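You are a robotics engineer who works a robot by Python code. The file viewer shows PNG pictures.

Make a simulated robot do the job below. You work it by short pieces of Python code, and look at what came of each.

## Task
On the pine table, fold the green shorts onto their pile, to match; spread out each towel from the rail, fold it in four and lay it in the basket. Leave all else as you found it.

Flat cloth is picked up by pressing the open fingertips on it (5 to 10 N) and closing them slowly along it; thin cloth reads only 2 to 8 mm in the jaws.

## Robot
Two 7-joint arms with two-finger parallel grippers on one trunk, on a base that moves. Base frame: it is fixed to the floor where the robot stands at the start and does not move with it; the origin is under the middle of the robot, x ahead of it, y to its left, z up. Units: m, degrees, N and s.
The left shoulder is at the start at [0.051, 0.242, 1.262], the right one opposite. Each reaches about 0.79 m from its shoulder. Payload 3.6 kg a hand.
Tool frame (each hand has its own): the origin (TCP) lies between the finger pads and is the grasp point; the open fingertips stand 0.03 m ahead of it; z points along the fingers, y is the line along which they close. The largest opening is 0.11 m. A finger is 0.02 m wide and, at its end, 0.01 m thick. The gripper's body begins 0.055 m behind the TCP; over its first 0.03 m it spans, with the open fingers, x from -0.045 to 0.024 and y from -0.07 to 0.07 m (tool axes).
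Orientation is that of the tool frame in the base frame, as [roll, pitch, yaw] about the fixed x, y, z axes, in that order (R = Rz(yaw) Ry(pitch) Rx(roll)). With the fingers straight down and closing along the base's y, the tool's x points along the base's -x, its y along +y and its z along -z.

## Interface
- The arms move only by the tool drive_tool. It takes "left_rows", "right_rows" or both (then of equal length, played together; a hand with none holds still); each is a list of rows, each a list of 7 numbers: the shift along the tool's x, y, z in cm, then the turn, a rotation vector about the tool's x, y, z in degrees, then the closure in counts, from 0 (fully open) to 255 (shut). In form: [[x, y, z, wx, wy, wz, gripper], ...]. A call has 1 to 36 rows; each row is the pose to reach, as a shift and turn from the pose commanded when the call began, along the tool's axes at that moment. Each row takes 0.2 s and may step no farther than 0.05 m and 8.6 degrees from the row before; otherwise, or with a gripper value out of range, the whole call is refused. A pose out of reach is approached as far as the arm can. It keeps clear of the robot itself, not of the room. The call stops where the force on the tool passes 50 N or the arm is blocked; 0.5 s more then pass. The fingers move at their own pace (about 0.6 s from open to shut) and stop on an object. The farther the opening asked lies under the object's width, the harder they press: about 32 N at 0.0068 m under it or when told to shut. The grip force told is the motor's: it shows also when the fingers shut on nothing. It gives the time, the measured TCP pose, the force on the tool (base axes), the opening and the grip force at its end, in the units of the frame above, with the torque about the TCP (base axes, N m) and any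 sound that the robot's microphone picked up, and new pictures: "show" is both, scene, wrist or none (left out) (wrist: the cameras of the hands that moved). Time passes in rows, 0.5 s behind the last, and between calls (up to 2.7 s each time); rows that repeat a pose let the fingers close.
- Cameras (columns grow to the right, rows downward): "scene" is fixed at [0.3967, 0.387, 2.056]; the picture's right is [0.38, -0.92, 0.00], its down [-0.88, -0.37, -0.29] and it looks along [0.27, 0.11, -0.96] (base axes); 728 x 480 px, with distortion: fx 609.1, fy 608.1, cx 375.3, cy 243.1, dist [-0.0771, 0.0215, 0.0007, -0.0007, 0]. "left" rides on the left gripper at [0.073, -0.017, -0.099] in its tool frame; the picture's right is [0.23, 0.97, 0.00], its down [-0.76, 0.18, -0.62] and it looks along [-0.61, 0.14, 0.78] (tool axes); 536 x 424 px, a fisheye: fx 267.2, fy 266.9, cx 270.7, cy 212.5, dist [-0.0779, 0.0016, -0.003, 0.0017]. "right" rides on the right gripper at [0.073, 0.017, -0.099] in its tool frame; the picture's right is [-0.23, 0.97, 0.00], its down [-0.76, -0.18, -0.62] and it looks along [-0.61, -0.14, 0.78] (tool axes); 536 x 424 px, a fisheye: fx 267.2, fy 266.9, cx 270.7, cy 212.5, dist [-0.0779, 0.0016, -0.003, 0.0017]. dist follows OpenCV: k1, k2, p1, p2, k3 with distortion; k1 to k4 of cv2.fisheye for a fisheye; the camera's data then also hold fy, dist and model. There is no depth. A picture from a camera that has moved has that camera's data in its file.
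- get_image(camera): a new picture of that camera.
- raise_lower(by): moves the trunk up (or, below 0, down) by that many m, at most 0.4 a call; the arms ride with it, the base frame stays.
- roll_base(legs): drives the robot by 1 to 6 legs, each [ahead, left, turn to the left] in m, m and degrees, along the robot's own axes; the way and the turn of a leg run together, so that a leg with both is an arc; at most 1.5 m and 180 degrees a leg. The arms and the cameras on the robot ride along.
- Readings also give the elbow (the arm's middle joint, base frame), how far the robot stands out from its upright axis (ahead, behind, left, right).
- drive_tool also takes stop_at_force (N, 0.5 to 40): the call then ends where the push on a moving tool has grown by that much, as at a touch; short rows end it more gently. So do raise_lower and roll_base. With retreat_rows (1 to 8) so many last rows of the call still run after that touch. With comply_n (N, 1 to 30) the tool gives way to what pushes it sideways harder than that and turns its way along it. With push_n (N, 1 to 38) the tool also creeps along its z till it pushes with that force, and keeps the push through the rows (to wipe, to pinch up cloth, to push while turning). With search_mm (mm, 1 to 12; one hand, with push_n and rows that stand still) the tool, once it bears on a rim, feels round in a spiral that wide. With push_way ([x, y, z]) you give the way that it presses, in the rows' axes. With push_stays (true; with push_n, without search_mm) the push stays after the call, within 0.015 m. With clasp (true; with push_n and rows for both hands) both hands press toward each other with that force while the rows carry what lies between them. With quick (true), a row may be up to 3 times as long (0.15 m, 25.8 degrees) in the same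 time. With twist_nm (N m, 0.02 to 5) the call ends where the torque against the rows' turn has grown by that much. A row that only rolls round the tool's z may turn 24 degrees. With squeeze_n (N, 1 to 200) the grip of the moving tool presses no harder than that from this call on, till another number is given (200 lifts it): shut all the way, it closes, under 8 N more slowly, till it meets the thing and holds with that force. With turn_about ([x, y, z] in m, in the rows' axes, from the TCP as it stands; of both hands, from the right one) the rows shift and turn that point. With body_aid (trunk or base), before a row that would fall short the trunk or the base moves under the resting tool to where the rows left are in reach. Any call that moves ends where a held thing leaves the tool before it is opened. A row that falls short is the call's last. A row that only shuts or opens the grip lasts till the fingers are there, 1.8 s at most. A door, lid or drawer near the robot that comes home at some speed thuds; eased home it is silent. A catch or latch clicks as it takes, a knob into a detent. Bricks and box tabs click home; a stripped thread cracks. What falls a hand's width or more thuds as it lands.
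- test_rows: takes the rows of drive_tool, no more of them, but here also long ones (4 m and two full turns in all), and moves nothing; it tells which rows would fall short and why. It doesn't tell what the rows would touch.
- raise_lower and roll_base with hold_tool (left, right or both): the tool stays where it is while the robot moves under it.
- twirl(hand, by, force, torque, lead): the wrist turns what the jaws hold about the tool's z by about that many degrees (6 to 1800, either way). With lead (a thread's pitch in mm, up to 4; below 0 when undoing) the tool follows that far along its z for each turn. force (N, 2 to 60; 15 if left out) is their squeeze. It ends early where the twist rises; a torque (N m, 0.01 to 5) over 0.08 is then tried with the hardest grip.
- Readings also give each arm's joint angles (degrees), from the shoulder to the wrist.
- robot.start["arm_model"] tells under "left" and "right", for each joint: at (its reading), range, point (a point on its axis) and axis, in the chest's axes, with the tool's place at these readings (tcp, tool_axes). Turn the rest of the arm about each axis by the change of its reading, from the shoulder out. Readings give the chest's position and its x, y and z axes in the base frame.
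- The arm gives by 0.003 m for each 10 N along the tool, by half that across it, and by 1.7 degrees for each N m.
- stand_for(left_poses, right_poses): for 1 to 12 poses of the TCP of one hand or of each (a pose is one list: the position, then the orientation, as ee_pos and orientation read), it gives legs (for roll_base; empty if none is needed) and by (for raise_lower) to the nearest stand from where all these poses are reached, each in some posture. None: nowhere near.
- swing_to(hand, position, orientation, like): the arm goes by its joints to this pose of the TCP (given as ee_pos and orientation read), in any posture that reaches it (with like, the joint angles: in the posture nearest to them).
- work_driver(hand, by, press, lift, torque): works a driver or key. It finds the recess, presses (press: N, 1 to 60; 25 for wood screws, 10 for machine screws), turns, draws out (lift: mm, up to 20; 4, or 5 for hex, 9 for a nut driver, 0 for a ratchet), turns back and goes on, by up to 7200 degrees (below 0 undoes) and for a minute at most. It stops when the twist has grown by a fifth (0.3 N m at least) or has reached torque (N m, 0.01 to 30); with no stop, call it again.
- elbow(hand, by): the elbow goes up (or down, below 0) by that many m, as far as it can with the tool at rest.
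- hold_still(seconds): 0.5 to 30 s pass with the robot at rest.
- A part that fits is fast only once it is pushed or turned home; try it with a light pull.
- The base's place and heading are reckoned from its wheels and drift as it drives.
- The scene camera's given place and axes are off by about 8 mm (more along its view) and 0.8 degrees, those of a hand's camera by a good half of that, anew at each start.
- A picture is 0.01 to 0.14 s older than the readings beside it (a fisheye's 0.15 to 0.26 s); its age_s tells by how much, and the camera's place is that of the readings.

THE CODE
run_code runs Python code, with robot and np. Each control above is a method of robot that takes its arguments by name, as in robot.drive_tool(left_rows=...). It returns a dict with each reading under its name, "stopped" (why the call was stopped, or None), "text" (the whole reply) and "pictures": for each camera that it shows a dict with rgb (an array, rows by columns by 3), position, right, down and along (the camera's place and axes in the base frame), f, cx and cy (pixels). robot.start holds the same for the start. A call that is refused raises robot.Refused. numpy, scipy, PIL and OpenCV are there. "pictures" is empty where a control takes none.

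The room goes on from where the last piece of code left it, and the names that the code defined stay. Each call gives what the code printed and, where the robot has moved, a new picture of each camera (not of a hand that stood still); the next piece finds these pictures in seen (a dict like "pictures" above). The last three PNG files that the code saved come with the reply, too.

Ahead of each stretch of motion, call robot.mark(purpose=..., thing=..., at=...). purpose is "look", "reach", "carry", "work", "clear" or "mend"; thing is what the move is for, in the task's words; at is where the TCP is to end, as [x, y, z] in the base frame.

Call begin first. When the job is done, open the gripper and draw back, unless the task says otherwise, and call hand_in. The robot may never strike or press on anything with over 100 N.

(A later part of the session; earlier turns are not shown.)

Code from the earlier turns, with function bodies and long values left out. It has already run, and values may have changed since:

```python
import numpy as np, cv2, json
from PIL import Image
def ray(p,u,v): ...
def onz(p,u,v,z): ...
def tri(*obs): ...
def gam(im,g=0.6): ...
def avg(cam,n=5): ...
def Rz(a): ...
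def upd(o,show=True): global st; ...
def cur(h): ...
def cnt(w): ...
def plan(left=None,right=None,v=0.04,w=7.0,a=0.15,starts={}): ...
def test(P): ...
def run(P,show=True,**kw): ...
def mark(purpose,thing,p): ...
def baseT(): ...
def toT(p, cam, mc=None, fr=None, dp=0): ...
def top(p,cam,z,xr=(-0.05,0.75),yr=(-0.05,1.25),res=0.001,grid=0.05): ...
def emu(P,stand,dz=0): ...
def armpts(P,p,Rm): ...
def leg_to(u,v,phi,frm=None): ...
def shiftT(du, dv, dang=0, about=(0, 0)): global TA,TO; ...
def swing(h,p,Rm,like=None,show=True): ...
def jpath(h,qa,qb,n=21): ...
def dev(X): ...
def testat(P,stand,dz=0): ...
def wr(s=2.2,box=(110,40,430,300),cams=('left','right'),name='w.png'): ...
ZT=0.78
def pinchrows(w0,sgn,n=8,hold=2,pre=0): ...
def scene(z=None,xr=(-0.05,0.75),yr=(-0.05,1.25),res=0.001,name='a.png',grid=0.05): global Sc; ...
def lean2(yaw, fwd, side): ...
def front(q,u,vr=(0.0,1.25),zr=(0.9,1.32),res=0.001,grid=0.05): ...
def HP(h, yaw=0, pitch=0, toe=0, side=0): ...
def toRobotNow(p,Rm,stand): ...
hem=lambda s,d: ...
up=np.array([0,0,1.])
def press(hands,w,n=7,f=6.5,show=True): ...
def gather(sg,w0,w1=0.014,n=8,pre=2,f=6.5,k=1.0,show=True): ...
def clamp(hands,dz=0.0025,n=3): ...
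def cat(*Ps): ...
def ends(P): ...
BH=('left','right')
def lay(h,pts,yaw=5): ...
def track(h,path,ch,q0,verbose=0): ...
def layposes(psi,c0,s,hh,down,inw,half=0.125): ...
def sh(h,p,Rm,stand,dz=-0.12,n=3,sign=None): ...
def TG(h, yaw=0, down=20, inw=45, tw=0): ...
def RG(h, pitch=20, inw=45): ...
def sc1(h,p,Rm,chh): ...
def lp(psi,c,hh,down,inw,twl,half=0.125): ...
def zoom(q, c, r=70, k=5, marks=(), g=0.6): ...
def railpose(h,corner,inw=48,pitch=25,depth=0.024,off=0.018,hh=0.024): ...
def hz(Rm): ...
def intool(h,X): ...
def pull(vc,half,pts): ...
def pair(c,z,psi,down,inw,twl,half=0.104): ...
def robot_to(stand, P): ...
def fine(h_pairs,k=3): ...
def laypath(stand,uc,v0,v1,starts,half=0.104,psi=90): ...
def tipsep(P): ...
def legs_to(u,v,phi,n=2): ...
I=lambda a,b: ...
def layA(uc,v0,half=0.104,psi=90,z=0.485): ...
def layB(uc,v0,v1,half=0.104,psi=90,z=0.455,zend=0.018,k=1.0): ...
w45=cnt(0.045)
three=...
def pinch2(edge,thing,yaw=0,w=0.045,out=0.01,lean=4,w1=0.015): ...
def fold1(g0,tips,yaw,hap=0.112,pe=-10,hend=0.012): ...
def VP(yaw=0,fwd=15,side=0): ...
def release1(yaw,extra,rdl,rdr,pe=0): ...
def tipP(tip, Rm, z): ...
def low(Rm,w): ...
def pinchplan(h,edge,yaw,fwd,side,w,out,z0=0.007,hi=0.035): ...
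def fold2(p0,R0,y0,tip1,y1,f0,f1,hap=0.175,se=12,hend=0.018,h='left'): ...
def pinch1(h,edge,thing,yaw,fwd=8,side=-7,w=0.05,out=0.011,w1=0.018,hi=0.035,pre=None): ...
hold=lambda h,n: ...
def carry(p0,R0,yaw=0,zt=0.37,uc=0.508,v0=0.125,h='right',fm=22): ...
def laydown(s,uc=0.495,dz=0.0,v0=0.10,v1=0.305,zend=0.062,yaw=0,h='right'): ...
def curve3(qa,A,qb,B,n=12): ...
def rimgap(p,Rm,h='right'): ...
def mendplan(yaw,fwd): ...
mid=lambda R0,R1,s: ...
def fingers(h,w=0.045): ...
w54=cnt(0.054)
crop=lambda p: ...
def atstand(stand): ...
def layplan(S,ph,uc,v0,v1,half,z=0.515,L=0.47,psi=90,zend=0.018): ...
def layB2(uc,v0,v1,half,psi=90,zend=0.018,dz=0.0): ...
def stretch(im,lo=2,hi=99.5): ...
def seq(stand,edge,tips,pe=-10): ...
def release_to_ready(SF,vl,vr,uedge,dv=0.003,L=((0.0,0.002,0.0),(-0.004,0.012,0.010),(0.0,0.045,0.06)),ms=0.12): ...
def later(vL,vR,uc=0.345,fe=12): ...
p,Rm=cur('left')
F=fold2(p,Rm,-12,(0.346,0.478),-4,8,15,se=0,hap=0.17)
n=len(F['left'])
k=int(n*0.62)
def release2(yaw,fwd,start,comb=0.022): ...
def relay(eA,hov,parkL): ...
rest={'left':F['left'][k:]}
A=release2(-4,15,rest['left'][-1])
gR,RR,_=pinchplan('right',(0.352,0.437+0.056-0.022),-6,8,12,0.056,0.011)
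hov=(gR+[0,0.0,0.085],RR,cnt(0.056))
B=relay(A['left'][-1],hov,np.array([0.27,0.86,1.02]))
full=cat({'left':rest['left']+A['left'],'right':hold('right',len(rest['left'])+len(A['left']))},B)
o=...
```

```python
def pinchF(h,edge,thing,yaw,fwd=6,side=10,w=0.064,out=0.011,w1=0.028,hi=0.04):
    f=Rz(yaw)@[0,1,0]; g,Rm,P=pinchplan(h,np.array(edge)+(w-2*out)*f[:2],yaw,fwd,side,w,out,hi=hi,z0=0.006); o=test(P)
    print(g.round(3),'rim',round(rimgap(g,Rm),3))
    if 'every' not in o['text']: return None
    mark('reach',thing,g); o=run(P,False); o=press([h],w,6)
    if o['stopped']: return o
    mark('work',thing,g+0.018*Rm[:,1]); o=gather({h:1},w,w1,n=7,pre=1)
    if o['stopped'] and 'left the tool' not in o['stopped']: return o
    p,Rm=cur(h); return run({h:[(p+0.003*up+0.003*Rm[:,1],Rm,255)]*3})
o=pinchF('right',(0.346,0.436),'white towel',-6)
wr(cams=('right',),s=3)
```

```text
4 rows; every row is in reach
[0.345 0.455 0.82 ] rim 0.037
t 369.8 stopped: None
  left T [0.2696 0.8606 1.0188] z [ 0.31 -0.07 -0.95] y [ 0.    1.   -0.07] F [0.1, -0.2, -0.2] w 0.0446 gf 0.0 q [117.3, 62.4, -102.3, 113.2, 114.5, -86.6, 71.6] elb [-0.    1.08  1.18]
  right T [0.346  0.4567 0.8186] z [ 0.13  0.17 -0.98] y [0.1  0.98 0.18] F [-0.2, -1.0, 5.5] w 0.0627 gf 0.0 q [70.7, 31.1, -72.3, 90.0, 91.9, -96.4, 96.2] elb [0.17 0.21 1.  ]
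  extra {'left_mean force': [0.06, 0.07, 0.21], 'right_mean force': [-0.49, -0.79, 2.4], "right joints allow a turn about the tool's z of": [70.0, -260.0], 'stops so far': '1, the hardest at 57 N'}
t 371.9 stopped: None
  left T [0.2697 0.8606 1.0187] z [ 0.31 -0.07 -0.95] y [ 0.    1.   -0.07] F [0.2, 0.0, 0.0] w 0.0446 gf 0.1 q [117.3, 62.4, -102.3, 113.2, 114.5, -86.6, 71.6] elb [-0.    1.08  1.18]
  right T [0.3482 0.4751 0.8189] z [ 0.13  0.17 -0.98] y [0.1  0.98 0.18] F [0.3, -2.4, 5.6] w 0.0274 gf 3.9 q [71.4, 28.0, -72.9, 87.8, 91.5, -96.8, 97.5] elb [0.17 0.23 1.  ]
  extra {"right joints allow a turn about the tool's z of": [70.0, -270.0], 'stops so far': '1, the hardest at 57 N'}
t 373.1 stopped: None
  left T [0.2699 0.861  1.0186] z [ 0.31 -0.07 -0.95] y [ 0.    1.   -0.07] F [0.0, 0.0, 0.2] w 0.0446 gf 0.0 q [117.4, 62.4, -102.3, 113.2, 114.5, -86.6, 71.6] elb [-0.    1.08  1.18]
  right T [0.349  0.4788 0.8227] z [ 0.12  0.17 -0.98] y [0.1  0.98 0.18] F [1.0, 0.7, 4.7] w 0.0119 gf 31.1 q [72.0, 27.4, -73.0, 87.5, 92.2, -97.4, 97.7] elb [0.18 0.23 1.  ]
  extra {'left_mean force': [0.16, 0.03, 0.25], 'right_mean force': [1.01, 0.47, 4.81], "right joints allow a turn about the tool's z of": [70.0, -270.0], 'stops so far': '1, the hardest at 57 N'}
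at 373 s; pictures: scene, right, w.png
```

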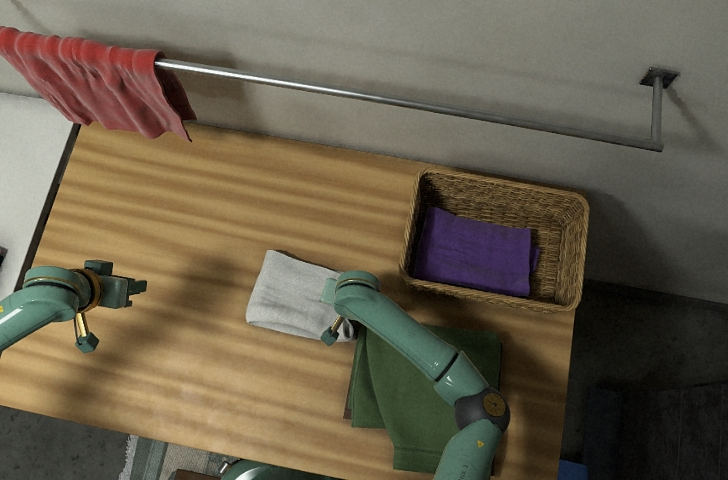

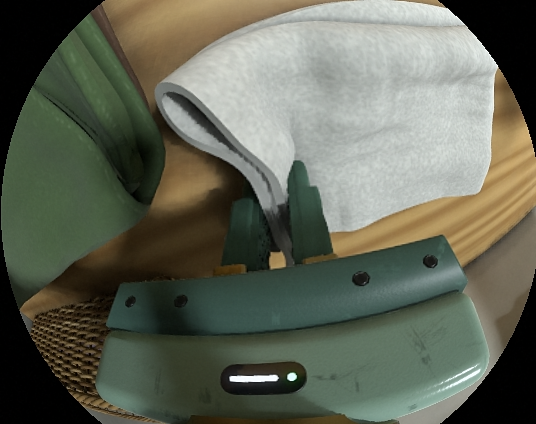

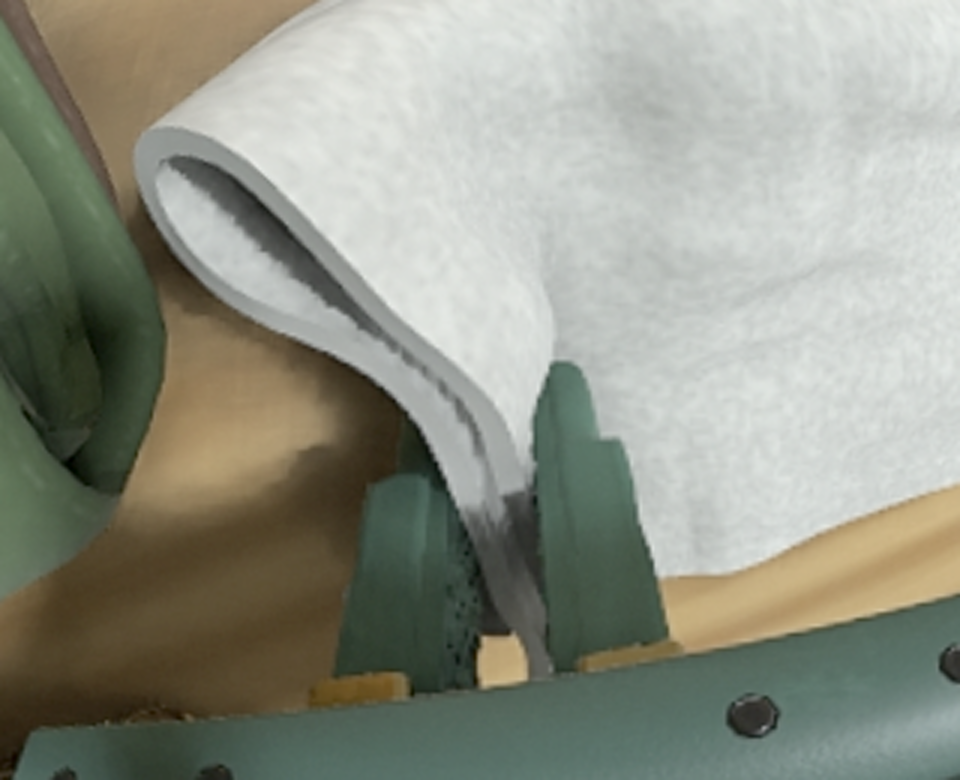

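```python
def carryF(p0,R0,y0,uc=0.505,v0=0.315,zt=0.39,h='right'):
    a=(p0+0.03*R0[:,2]-0.0035*R0[:,1])[:2]; W=[]
    for u,v,z,yw_,fw,sd in((a[0],a[1]+0.012,0.09,y0,7,9),(a[0]+0.006,a[1]+0.03,0.24,y0*0.7,9,6),(max(a[0]+0.04,0.39),0.47,zt-0.02,y0*0.3,12,4),(0.46,0.375,zt,0,14,4),(uc,v0,zt-0.01,0,15,5)):
        Rm=VP(yw_,fw,sd); W.append((tipP((u,v),Rm,z),Rm,255))
    return plan(**{h:W},v=0.036,starts={h:(p0,R0,255)})
p,Rm=cur('right'); C=carryF(p,Rm,-6); o=test(C)
k=next(i for i,x in enumerate(C['right']) if x[0][2]>0.885)+1
mark('carry','white towel',np.array([0.503,0.11,0.89])); o=run({'right':C['right'][:k]})
Lb=avg('left',3); Rb=avg('right',3); Sc=avg('scene',3); qS,qR,qL=toT(Sc,'scene'),toT(Rb,'right'),toT(Lb,'left')
Image.fromarray(np.hstack([zoom(qR,(260,130),r=130,k=3,g=0.8),zoom(qL,(0.34,0.53,0.83),r=65,k=6,g=0.8)])).save('a.png')
```

```text
19 rows; every row is in reach
t 374.5 stopped: None
  left T [0.2704 0.8607 1.0182] z [ 0.31 -0.07 -0.95] y [ 0.    1.   -0.07] F [0.0, 0.2, 0.3] w 0.0446 gf 0.0 q [117.4, 62.4, -102.3, 113.2, 114.5, -86.7, 71.6] elb [-0.    1.08  1.18]
  right T [0.3484 0.4919 0.9083] z [ 0.14  0.14 -0.98] y [0.1  0.98 0.15] F [0.1, -0.1, -1.6] w 0.0119 gf 30.8 q [83.0, 26.4, -74.3, 91.5, 104.1, -107.8, 108.2] elb [0.2  0.24 1.05]
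  extra {"right joints allow a turn about the tool's z of": [70.0, -290.0], 'stops so far': '1, the hardest at 57 N'}
crop origin 130 0 k 3
crop origin 8 16 k 6
at 375 s; pictures: scene, right, a.png
```

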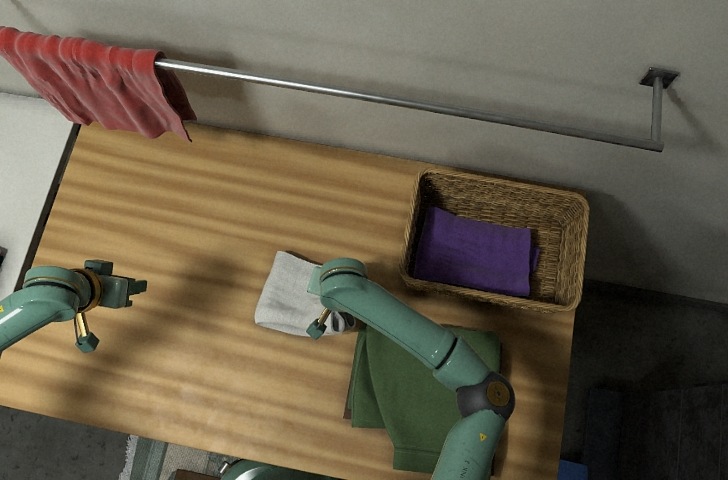

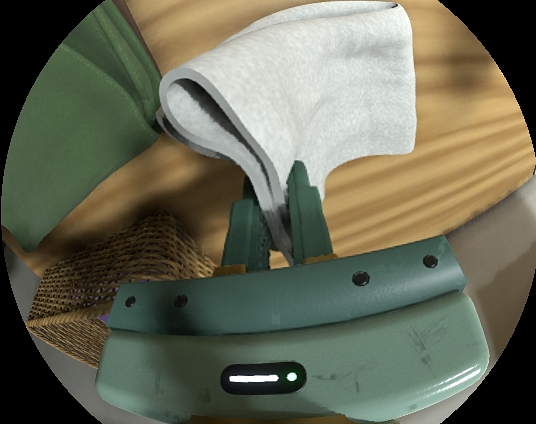

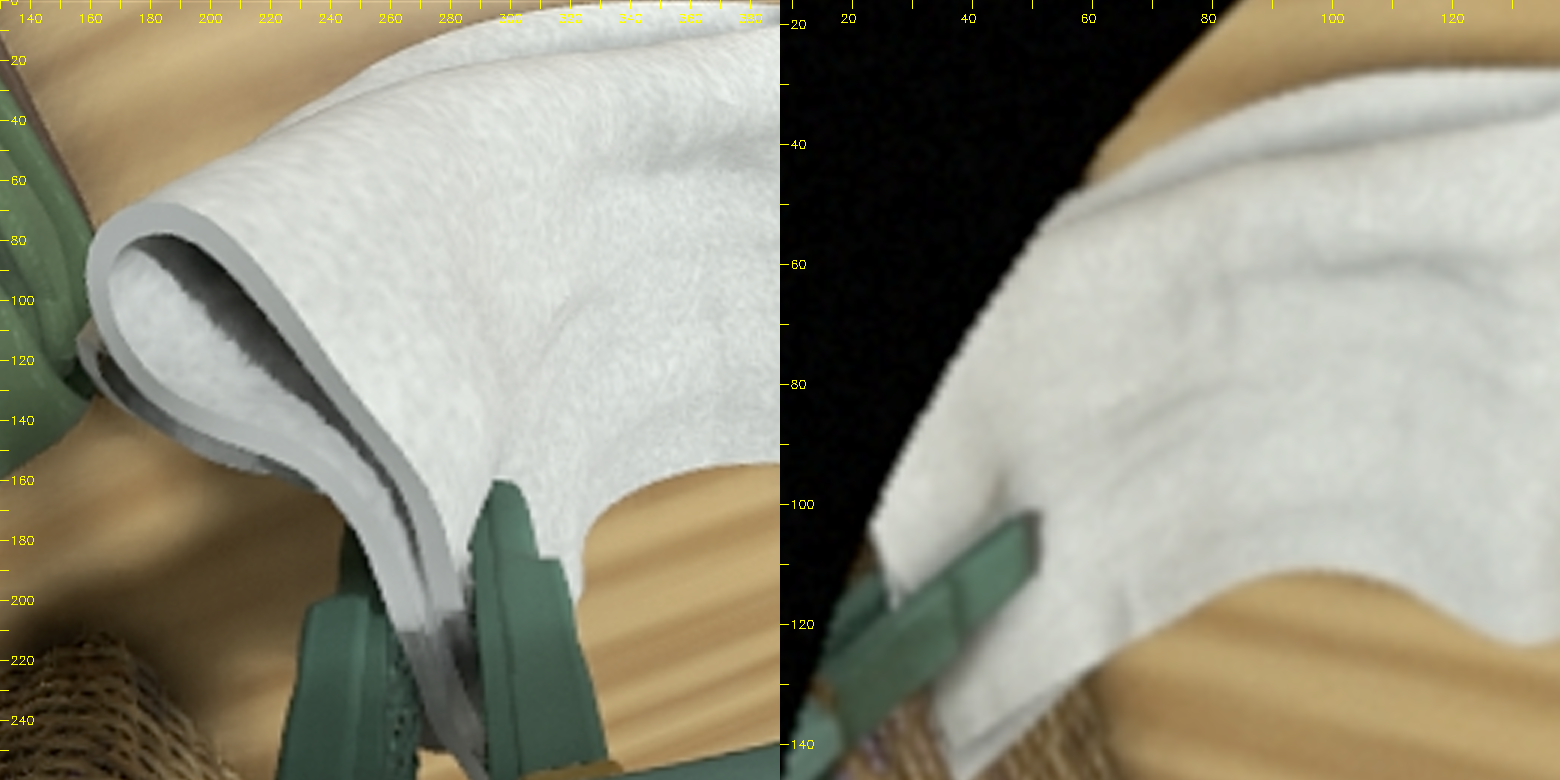

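```python
o=run({'right':C['right'][k:]})
Rb=avg('right',3); Sc=avg('scene',3); qS,qR=toT(Sc,'scene'),toT(Rb,'right')
Image.fromarray(np.hstack([zoom(qS,(0.5,0.31,1.0),r=80,k=4.5 if 0 else 4,g=0.8),zoom(qR,(270,105),r=107,k=3,g=0.8)[:640,:640]])).save('a.png')
```

```text
t 379.2 stopped: None
  left T [0.2703 0.8608 1.0183] z [ 0.31 -0.07 -0.95] y [ 0.    1.   -0.07] F [0.1, -0.1, 0.0] w 0.0446 gf 0.1 q [117.4, 62.4, -102.3, 113.2, 114.5, -86.7, 71.7] elb [-0.    1.08  1.18]
  right T [0.4967 0.3157 1.1914] z [ 0.27  0.09 -0.96] y [0.01 1.   0.09] F [0.1, 0.1, -1.5] w 0.0116 gf 30.6 q [118.1, 16.1, -64.2, 27.0, 115.3, -128.7, 62.1] elb [0.2  0.29 1.24]
  extra {"right joints allow a turn about the tool's z of": [110.0, -240.0], 'stops so far': '1, the hardest at 57 N'}
crop origin 369 135 k 4
crop origin 163 -2 k 3
at 382 s; pictures: scene, right, a.png
```

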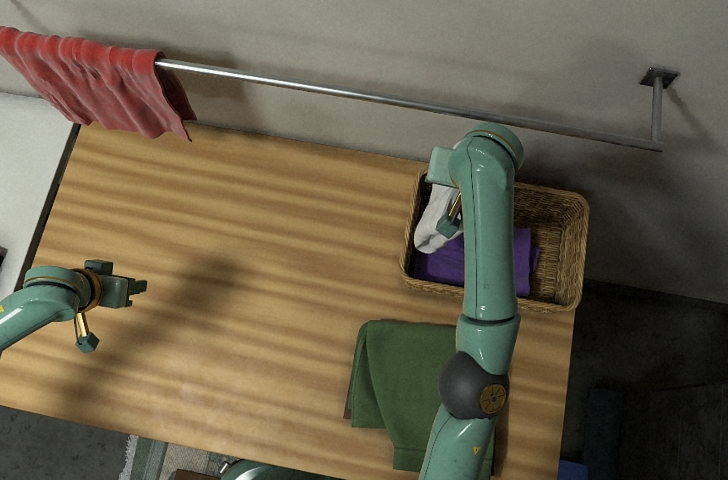

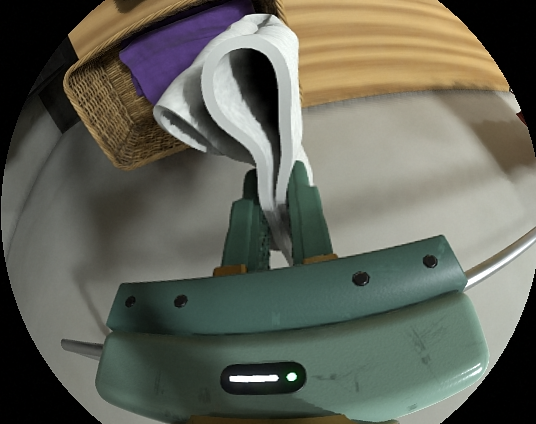

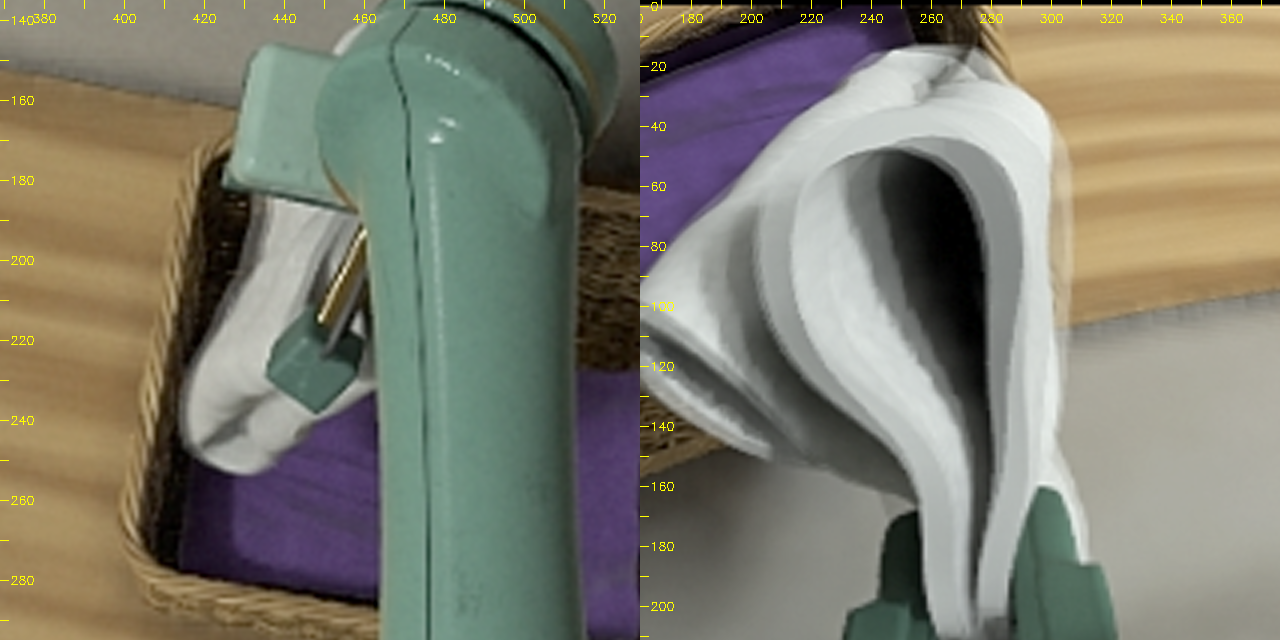

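```python
print(tri((qS,425,252),(qR,262,14)),tri((qS,420,247),(qR,271,16)))
for z in (0.92,0.94): print(z,[onz(qS,*px,z).round(3) for px in((425,252),(416,240),(436,251),(424,216),(431,195))],[onz(qR,*px,z).round(3) for px in((262,14),(280,20),(298,40),(303,100),(245,17))])
print('purple top',[ (round(z,3),onz(qS,413,275,z).round(3)) for z in(0.81,0.83)])
```

```text
(array([0.4324, 0.3469, 0.9894]), [0.0078, 0.0078]) (array([0.4359, 0.3557, 1.001 ]), [0.006, 0.006])
0.92 [array([0.447, 0.339, 0.92 ]), array([0.468, 0.36 , 0.92 ]), array([0.453, 0.319, 0.92 ]), array([0.52 , 0.353, 0.92 ]), array([0.566, 0.346, 0.92 ])] [array([0.449, 0.359, 0.92 ]), array([0.464, 0.38 , 0.92 ]), array([0.5  , 0.397, 0.92 ]), array([0.602, 0.386, 0.92 ]), array([0.447, 0.337, 0.92 ])]
0.94 [array([0.442, 0.34 , 0.94 ]), array([0.462, 0.36 , 0.94 ]), array([0.447, 0.32 , 0.94 ]), array([0.513, 0.353, 0.94 ]), array([0.558, 0.346, 0.94 ])] [array([0.445, 0.357, 0.94 ]), array([0.46 , 0.377, 0.94 ]), array([0.494, 0.393, 0.94 ]), array([0.591, 0.382, 0.94 ]), array([0.444, 0.337, 0.94 ])]
purple top [(0.81, array([0.426, 0.353, 0.81 ])), (0.83, array([0.421, 0.353, 0.83 ]))]
at 382 s; pictures: none, as the robot has not moved
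```

```python
def layF(s,uc=0.495,dz=0.0,v0=0.29,v1=0.125,zend=0.065,fe=12,h='right'):
    W=[]
    for u,v,z,fw,sd in((uc+0.003,v0+0.002,0.32+dz,15,6),(uc,v0,0.265+dz,14,9),(uc,v0-0.028,0.235+dz,13,12),(uc,v0-0.075,0.195+dz,13,12),(uc+0.002,v1+0.035,0.125+dz,13,7),(uc+0.004,v1,zend+dz,fe,-1)):
        Rm=VP(0,fw,sd); W.append((tipP((u,v),Rm,z),Rm,255))
    return plan(**{h:W},v=0.026,starts={h:s})
D=layF((*cur('right'),255)); o=test(D); print(round(min(rimgap(a,b) for a,b,_ in D['right']),3))
if 'every' in o['text']:
    mark('carry','white towel',D['right'][-1][0]); o=run(D)
    Rb=avg('right',3); Sc=avg('scene',3)
    Image.fromarray(np.hstack([gam(top(Rb,'right',0.825,(0.33,0.7),(-0.03,0.45),0.0007,0.05),0.8),gam(top(Sc,'scene',0.825,(0.33,0.7),(-0.03,0.45),0.0007,0.05),0.8)])).save('a.png')
```

```text
18 rows; every row is in reach
0.035
t 386.8 stopped: None
  left T [0.2702 0.8608 1.0183] z [ 0.31 -0.07 -0.95] y [ 0.    1.   -0.07] F [0.0, 0.0, 0.1] w 0.0446 gf 0.0 q [117.3, 62.4, -102.3, 113.2, 114.5, -86.6, 71.6] elb [-0.    1.08  1.18]
  right T [0.4908 0.1289 0.8791] z [ 0.2  -0.02 -0.98] y [-0.    1.   -0.02] F [0.1, 0.0, -0.5] w 0.0116 gf 30.3 q [81.5, 38.4, -55.5, 39.7, 90.0, -96.9, 31.1] elb [0.18 0.18 1.07]
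  extra {"right joints allow a turn about the tool's z of": [140.0, -200.0], 'stops so far': '1, the hardest at 57 N'}
at 387 s; pictures: scene, right, a.png
```

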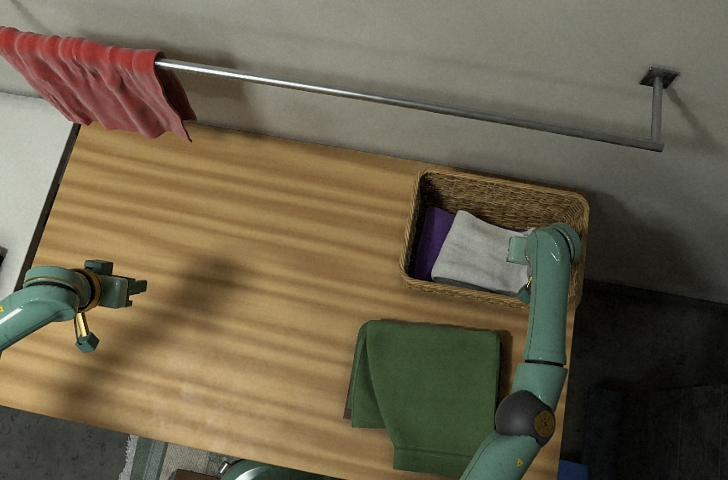

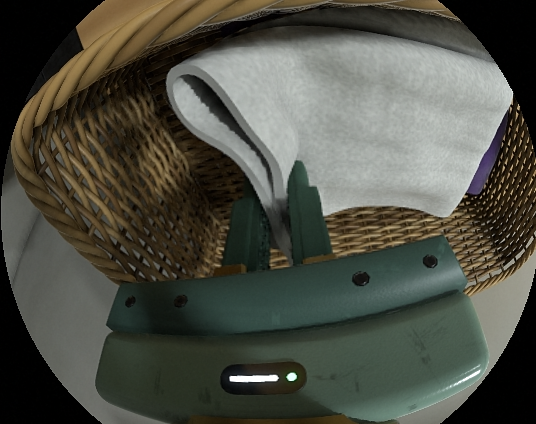

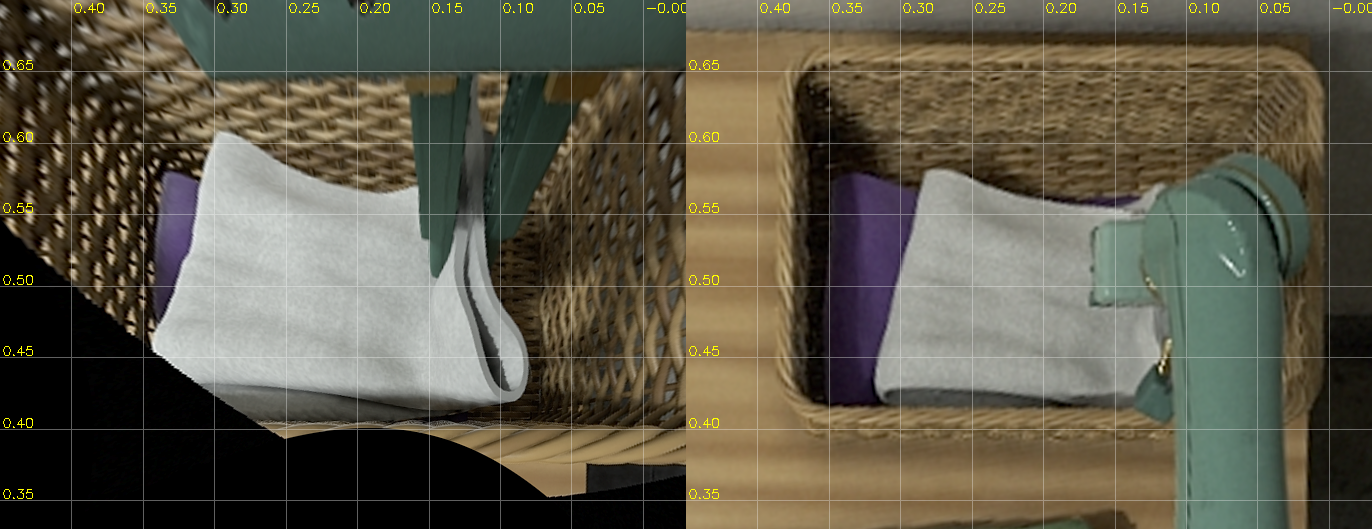

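```python
cr={'left':np.array([0.56,1.085,1.0]),'right':np.array([0.555,0.82,1.0])}
preR={h:(cr[h]-0.125*RG(h,25)[:,2],RG(h,25)) for h in BH}
p,Rm=cur('right')
A=plan(right=[(p+[0,-0.002,0],Rm,cnt(0.028)),(p+[0,-0.018,0.010],VP(0,12,-4),cnt(0.032)),(p+[-0.003,-0.02,0.055],VP(0,14,-4),cnt(0.036)),(p+[-0.015,0.0,0.11],VP(4,20,0),w45)],v=0.024,a=0.1)
print(round(min(rimgap(a,b) for a,b,_ in A['right']),3))
def toRail(SR):
    e={h:toRobotNow(*preR[h],SR) for h in BH}; eA=A['right'][-1]; pl,Rl=cur('left')
    return plan(right=[(eA[0]*0.55+e['right'][0]*0.45+0.025*up,mid(eA[1],e['right'][1],0.42)),(*e['right'],w54)],
       left=[(pl*0.55+e['left'][0]*0.45+0.01*up,mid(Rl,e['left'][1],0.42)),(*e['left'],w54)],starts={'right':eA},v=0.04,w=7.5)
for SR in((-0.205,0.84,0),(-0.205,0.88,0),(-0.205,0.92,0)):
    B=toRail(SR); S={h:(*preR[h],w54) for h in BH}
    G=plan(**{h:[(*railpose(h,cr[h],off=0.005),w54)] for h in BH},starts=S)
    PU=plan(**pull(0.952,0.138,[(0.44,1.10,25),(0.34,1.28,22),(0.25,1.39,20),(0.15,1.43,20)]),starts=ends(G),v=0.045)
    Q=cat(B,emu(cat(G,PU),SR)); print(SR,[B[h][-1][0].round(3) for h in BH],end=' '); test(Q)
```

```text
0.035
(-0.205, 0.84, 0) [array([0.445, 0.949, 1.053]), array([0.485, 0.525, 1.053])] 32 rows; every row is in reach
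(-0.205, 0.88, 0) [array([0.45 , 0.909, 1.053]), array([0.489, 0.486, 1.053])] 31 rows; every row is in reach
(-0.205, 0.92, 0) [array([0.454, 0.869, 1.053]), array([0.493, 0.446, 1.053])] 31 rows; every row is in reach
at 387 s; pictures: scene
```

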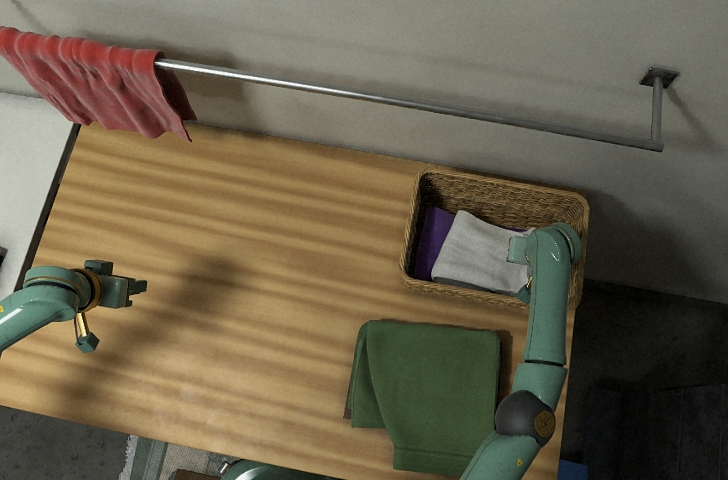

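```python
SR=(-0.205,0.88,0); B=toRail(SR)
mark('clear','white towel',A['right'][-1][0]); o=run(A)
Rb=avg('right',3); Sc=avg('scene',3)
Image.fromarray(np.hstack([gam(top(Rb,'right',0.825,(0.33,0.7),(-0.03,0.45),0.0007,0.05),0.8),gam(top(Sc,'scene',0.825,(0.33,0.7),(-0.03,0.45),0.0007,0.05),0.8)])).save('a.png')
Image.fromarray(gam(Rb['rgb'],0.8)[0:200,120:500]).resize((1140,600),Image.BICUBIC).save('b.png')
```

```text
t 389.1 stopped: None
  left T [0.2702 0.8608 1.0184] z [ 0.31 -0.07 -0.95] y [ 0.    1.   -0.07] F [-0.1, 0.2, 0.1] w 0.0446 gf 0.1 q [117.6, 62.5, -102.2, 113.3, 114.7, -86.8, 71.7] elb [-0.    1.08  1.18]
  right T [0.476  0.1279 0.9882] z [ 0.34  0.02 -0.94] y [-0.07  1.   -0.  ] F [0.4, 0.3, -0.5] w 0.0455 gf 0.0 q [85.6, 50.2, -54.0, 62.4, 98.8, -105.6, 40.6] elb [0.15 0.12 1.09]
  extra {"right joints allow a turn about the tool's z of": [130.0, -210.0], 'stops so far': '1, the hardest at 57 N'}
at 389 s; pictures: scene, right, a.png, b.png
```

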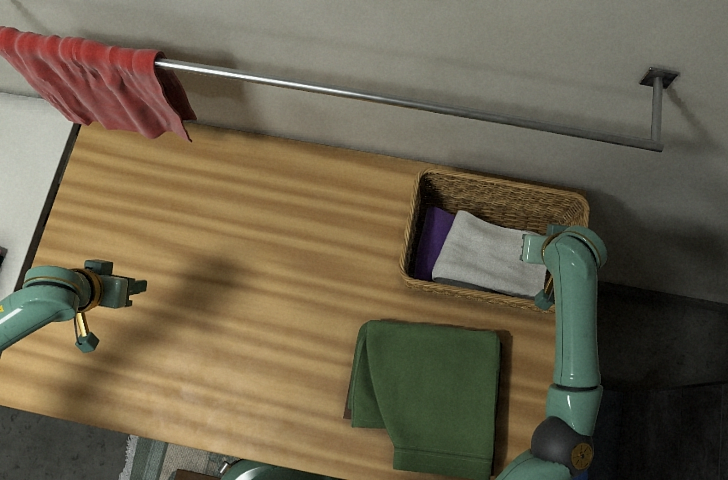

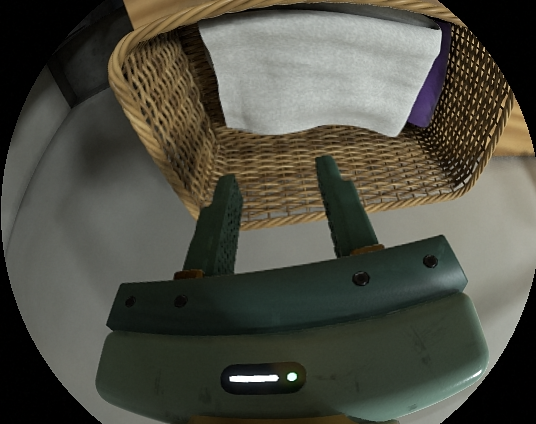

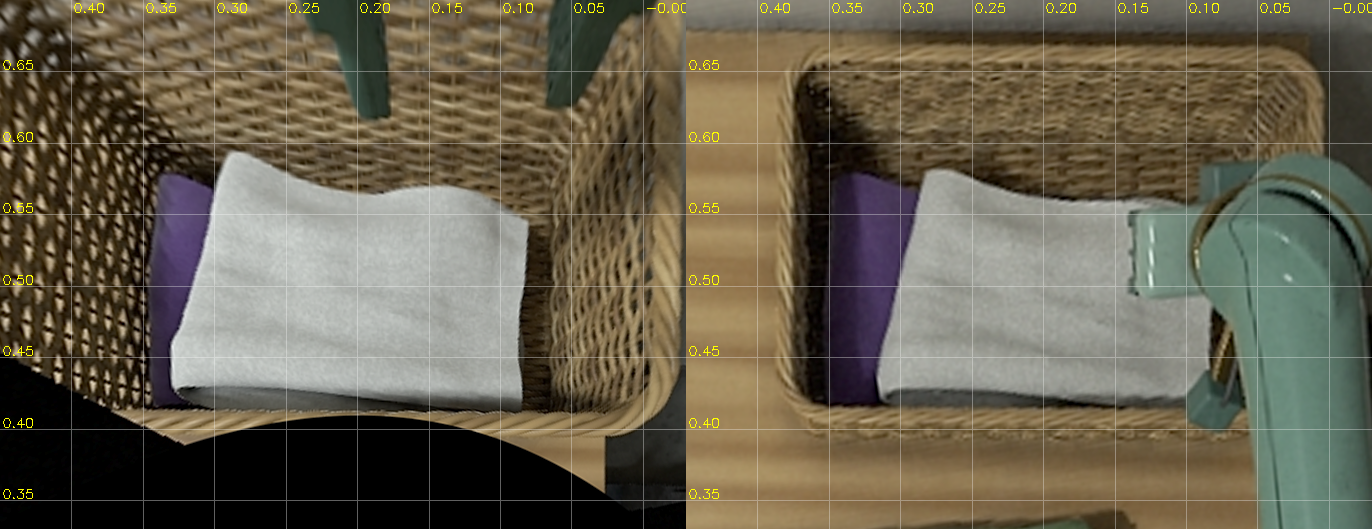

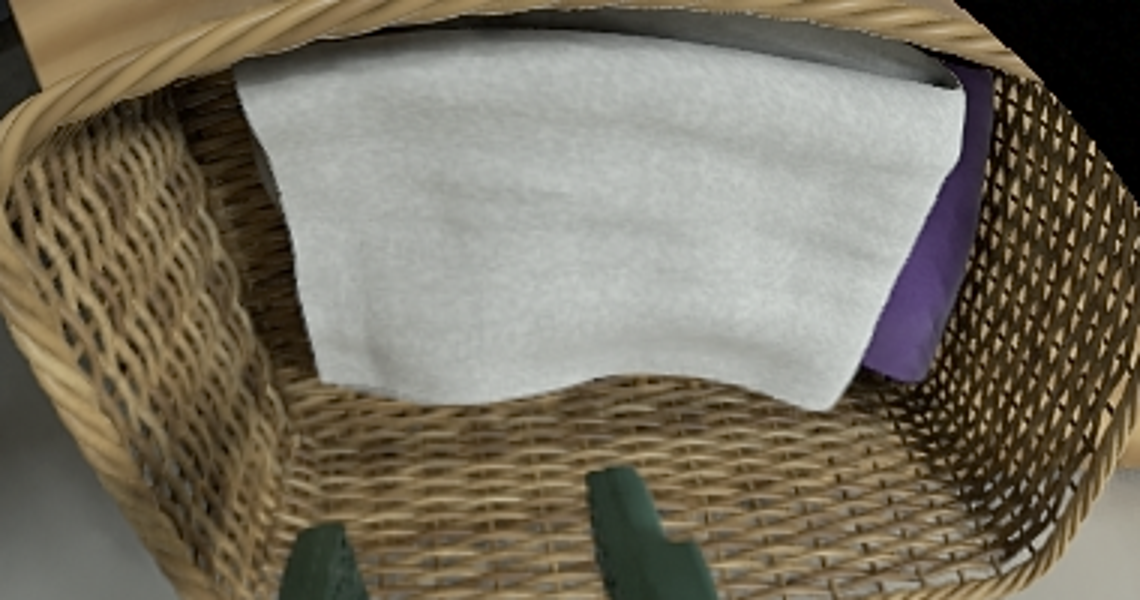

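```python
o=test(B); print(round(min(rimgap(a,b) for a,b,_ in B['right']),3))
mark('reach','red towel',preR['right'][0]); o=run(B,False); print(o['stopped'])
o=upd(robot.roll_base(legs=[leg_to(*SR)])); print(baseT())
Lb=avg('left',4); Rb=avg('right',4); Sc=avg('scene',4); qS,qR,qL=toT(Sc,'scene'),toT(Rb,'right'),toT(Lb,'left')
Image.fromarray(np.vstack([np.hstack([zoom(q,cr[h],r=r,k=k,g=0.7,marks=[cr[h]]) for q,r,k in((qL,60,4),(qR,60,4),(qS,30,8))]) for h in BH])).save('a.png')
Image.fromarray(gam(top(Sc,'scene',0.825,(0.33,0.7),(-0.03,0.45),0.0007,0.05),0.8)).save('b.png')
```

```text
11 rows; every row is in reach
0.109
None
t 395.4 stopped: None
  left T [0.4846 1.1691 1.0492] z [ 0.64 -0.64 -0.42] y [ 0.7   0.71 -0.01] F [0.2, 0.8, 0.2] w 0.0535 gf 0.1 q [90.5, 62.1, -74.3, 88.0, 127.7, -41.0, -25.9] elb [0.05 1.38 1.11]
  right T [0.485  0.7444 1.0518] z [ 0.63  0.66 -0.42] y [-0.72  0.69  0.01] F [0.5, -0.5, -0.8] w 0.0535 gf 0.0 q [68.4, 37.4, -40.4, 97.5, 85.1, -61.2, 12.0] elb [0.12 0.46 1.01]
  extra {'stops so far': '1, the hardest at 57 N'}
(np.float64(-0.19913122122536583), np.float64(0.8726162426554914), np.float64(0.6100489852082998))
crop origin 207 60 k 4
crop origin 328 59 k 4
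crop origin 30 91 k 8
crop origin 86 53 k 4
crop origin 212 66 k 4
crop origin 158 114 k 8
at 395 s; pictures: scene, right, left, a.png, b.png
```

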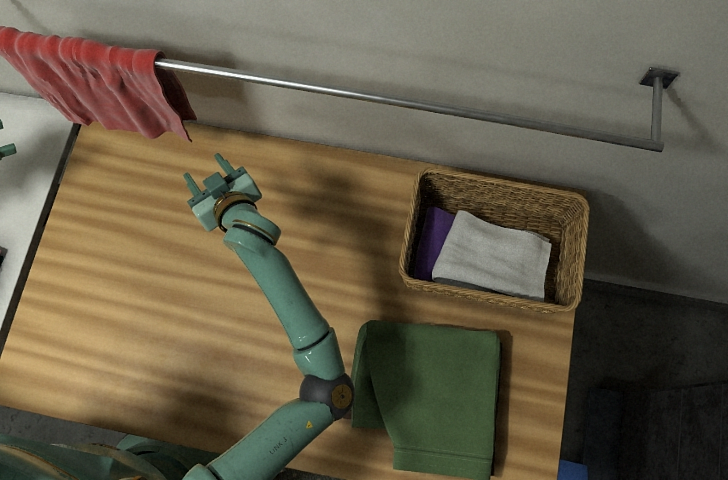

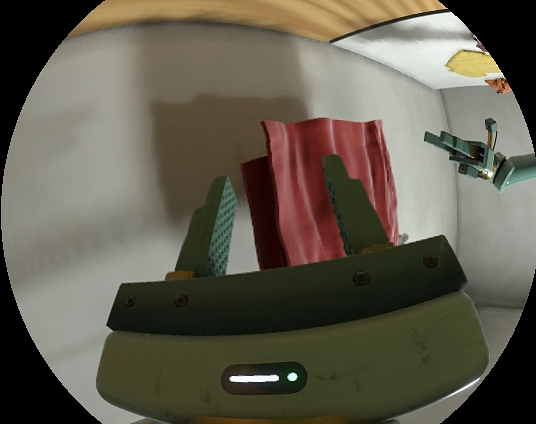

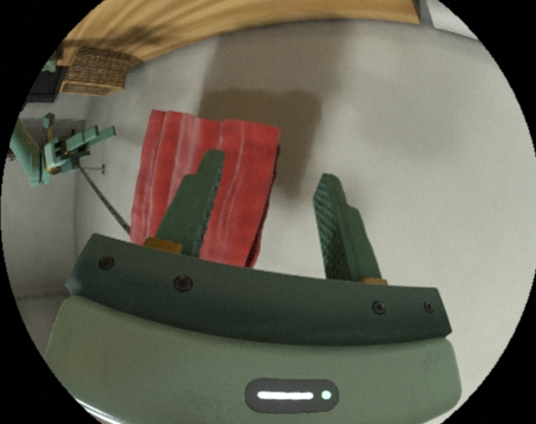

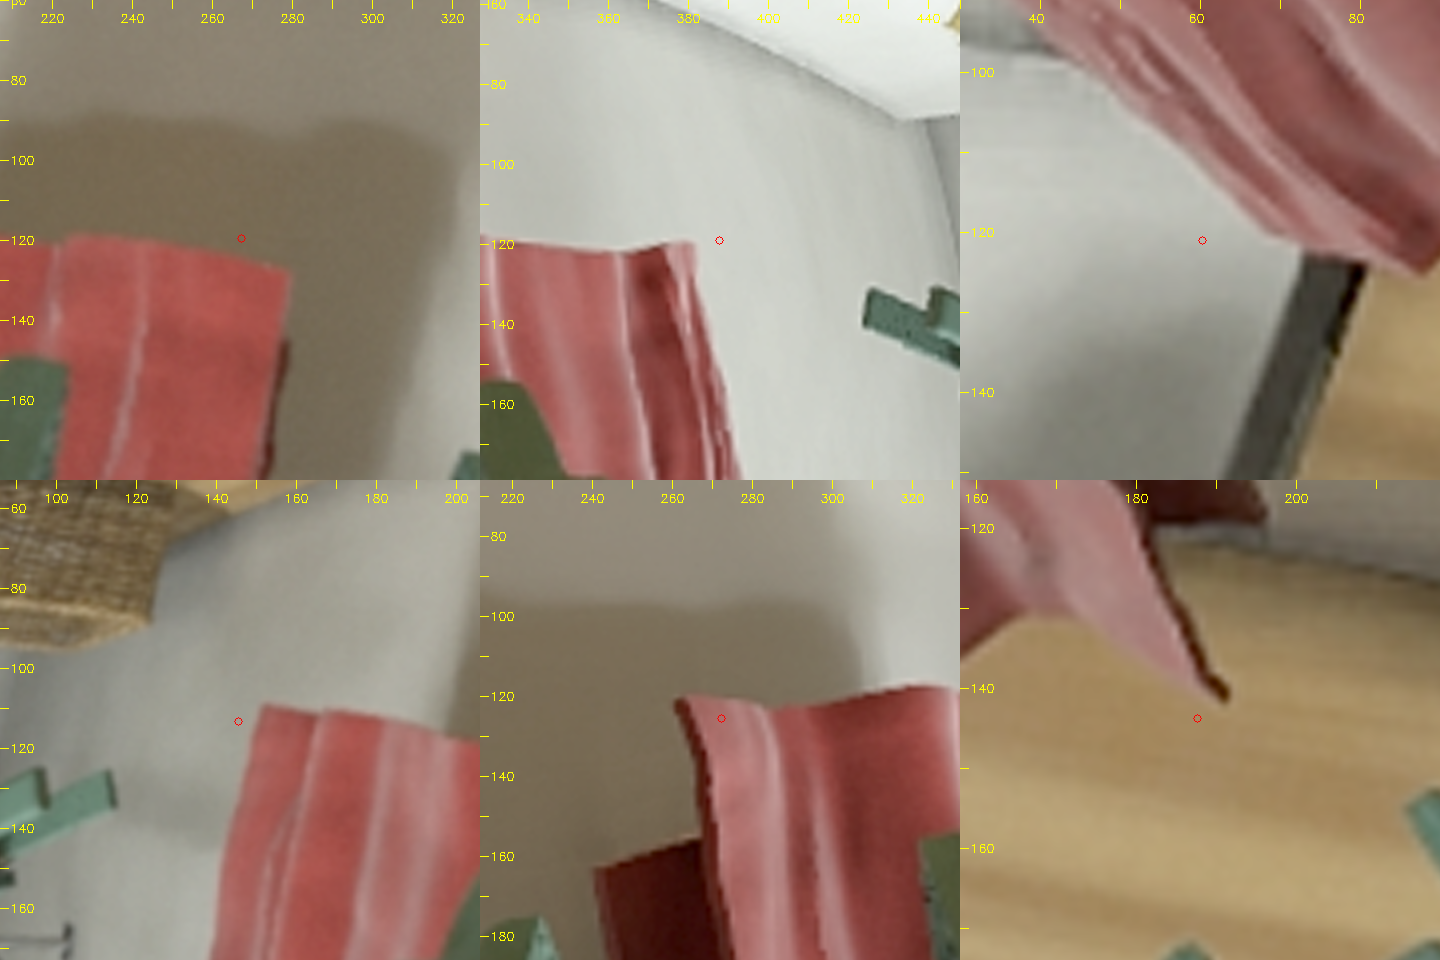

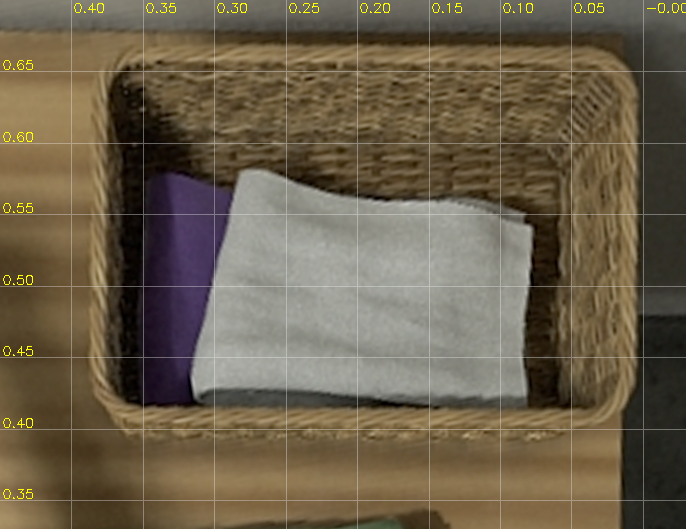

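```python
print('right corner',tri((qR,262.5,120),(qL,151.5,109)),tri((qR,262.5,120),(qS,190.5,141.5)),tri((qL,151.5,109),(qS,190.5,141.5)))
for X,e in curve3(qR,[(260.5,121),(263,132),(265.5,143),(267,156),(268.5,170),(271,185)],qL,[(151.5,109),(149,120),(146,133),(143,148),(140.5,162),(139,175)],n=6): print(X,e)
print('left corner',tri((qL,280,127.5),(qS,68,120)),tri((qL,280,127.5),(qR,381,119.5)),tri((qR,381,119.5),(qS,68,120)))
r=ray(qL,280,127.5); o_=np.array(qL['position']); pts=[o_+r*t for t in np.arange(0.19,0.27,0.01)]
print(np.round(pts,3))
Image.fromarray(np.hstack([zoom(qS,(75,110),r=35,k=9,g=0.8,marks=pts),zoom(qR,(375,135),r=35,k=9,g=0.8,marks=pts)])).save('a.png')
Image.fromarray(zoom(qL,(245,170),r=70,k=6,g=0.8)).save('b.png')
```

```text
right corner (array([0.5648, 0.8189, 0.9917]), [0.0006, 0.0006]) (array([0.5643, 0.8188, 0.9924]), [0.0004, 0.0004]) (array([0.5645, 0.8196, 0.9912]), [0.0001, 0.0001])
[0.5656 0.817  0.9927] 0.0002
[0.5657 0.817  1.0032] 0.0001
[0.5656 0.817  1.0135] 0.0002
[0.566  0.8157 1.0255] 0.0001
[0.5664 0.8142 1.0378] 0.0001
[0.5666 0.8135 1.0518] 0.0002
left corner (array([0.5732, 1.0808, 0.9975]), [0.0091, 0.0091]) (array([0.5754, 1.088 , 1.0011]), [0.0024, 0.0024]) (array([0.5659, 1.0701, 0.9997]), [0.001, 0.001])
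[[0.535 1.121 1.008]
 [0.543 1.114 1.007]
 [0.551 1.108 1.006]
 [0.559 1.102 1.006]
 [0.566 1.096 1.005]
 [0.574 1.089 1.004]
 [0.582 1.083 1.003]
 [0.589 1.077 1.002]
 [0.597 1.071 1.001]]
crop origin 40 75 k 9
crop origin 340 100 k 9
crop origin 175 100 k 6
at 395 s; pictures: a.png, b.png
```

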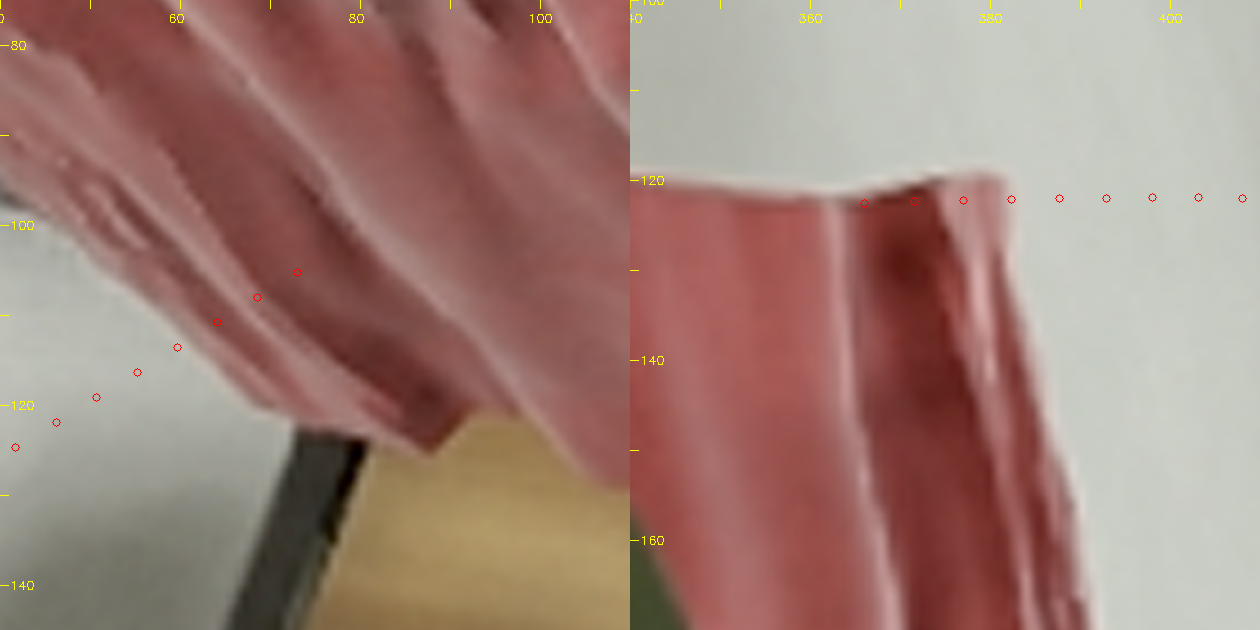

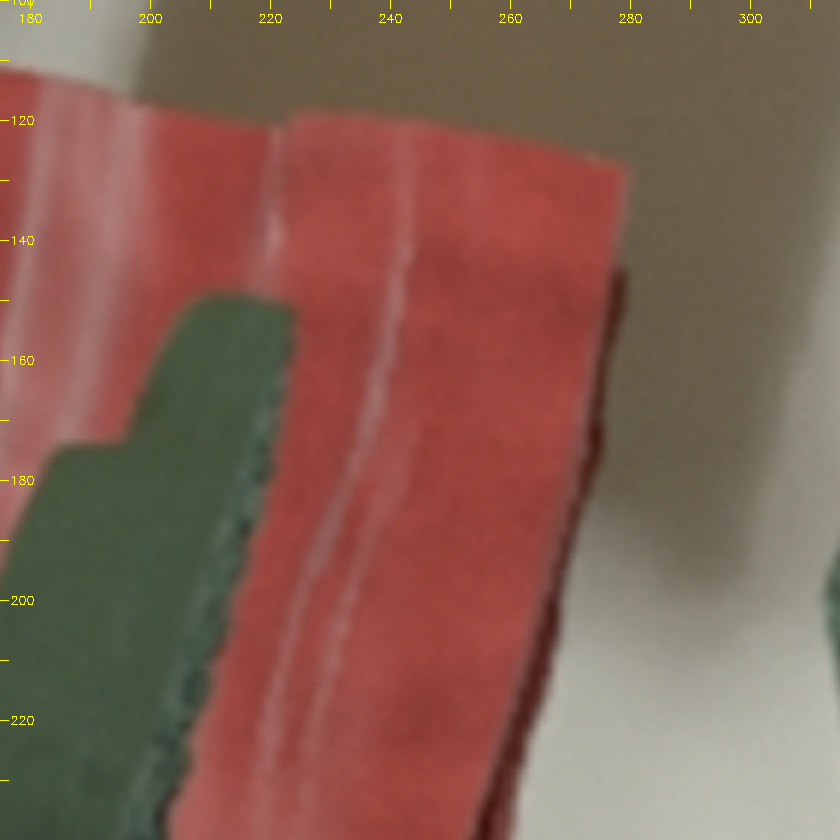

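```python
cr={'left':np.array([0.579,1.085,1.002]),'right':np.array([0.5655,0.817,0.992])}
for inw in(55,62,70,78):
  for pt in(25,15):
    g,Rm=railpose('left',cr['left'],inw=inw,pitch=pt,off=0.008,hh=0.02)
    P=plan(left=[(g-0.07*Rm[:,2],Rm),(g,Rm)]); print(inw,pt,end=' '); test(P)
print('rail bracket',tri((qR,402,239),(qL,535,250)) if 0 else [onz(qR,402,239,1.245).round(3)])
```

```text
55 25 4 rows; every row is in reach
55 15 5 rows; every row is in reach
62 25 5 rows; left hand would fall short: row 4, 5 (row 4: the arm is stretched; short by 0.013 m and 0.0 degrees; the last pose is in reach with the trunk moved by -0.05 m; with body_aid the robot looks for a place from which the rows are in reach)
62 15 6 rows; left hand would fall short: row 5, 6 (row 5: the arm is stretched; short by 0.018 m and 0.0 degrees; the last pose is in reach with the trunk moved by -0.15 m; with body_aid the robot looks for a place from which the rows are in reach)
70 25 7 rows; left hand would fall short: row 4, 5, 6, 7 (row 4: the arm is stretched; short by 0.007 m and 2.0 degrees; the last pose is in reach with the trunk moved by -0.1 m; with body_aid the robot looks for a place from which the rows are in reach)
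70 15 7 rows; left hand would fall short: row 4, 5, 6, 7 (row 4: the arm is stretched; short by 0.005 m and 2.0 degrees; the last pose is in reach with the trunk moved by -0.1 m; with body_aid the robot looks for a place from which the rows are in reach)
78 25 8 rows; left hand would fall short: row 4, 5, 6, 7, 8 (row 4: the arm is stretched; short by 0.008 m and 3.0 degrees; the last pose is in reach with the trunk moved by -0.2 m; with body_aid the robot looks for a place from which the rows are in reach)
78 15 8 rows; left hand would fall short: row 4, 5, 6, 7, 8 (row 4: the arm is stretched; short by 0.007 m and 3.0 degrees; the last pose is in reach with the trunk moved by -0.2 m; with body_aid the robot looks for a place from which the rows are in reach)
rail bracket [array([0.594, 1.154, 1.245])]
at 395 s; pictures: scene
```

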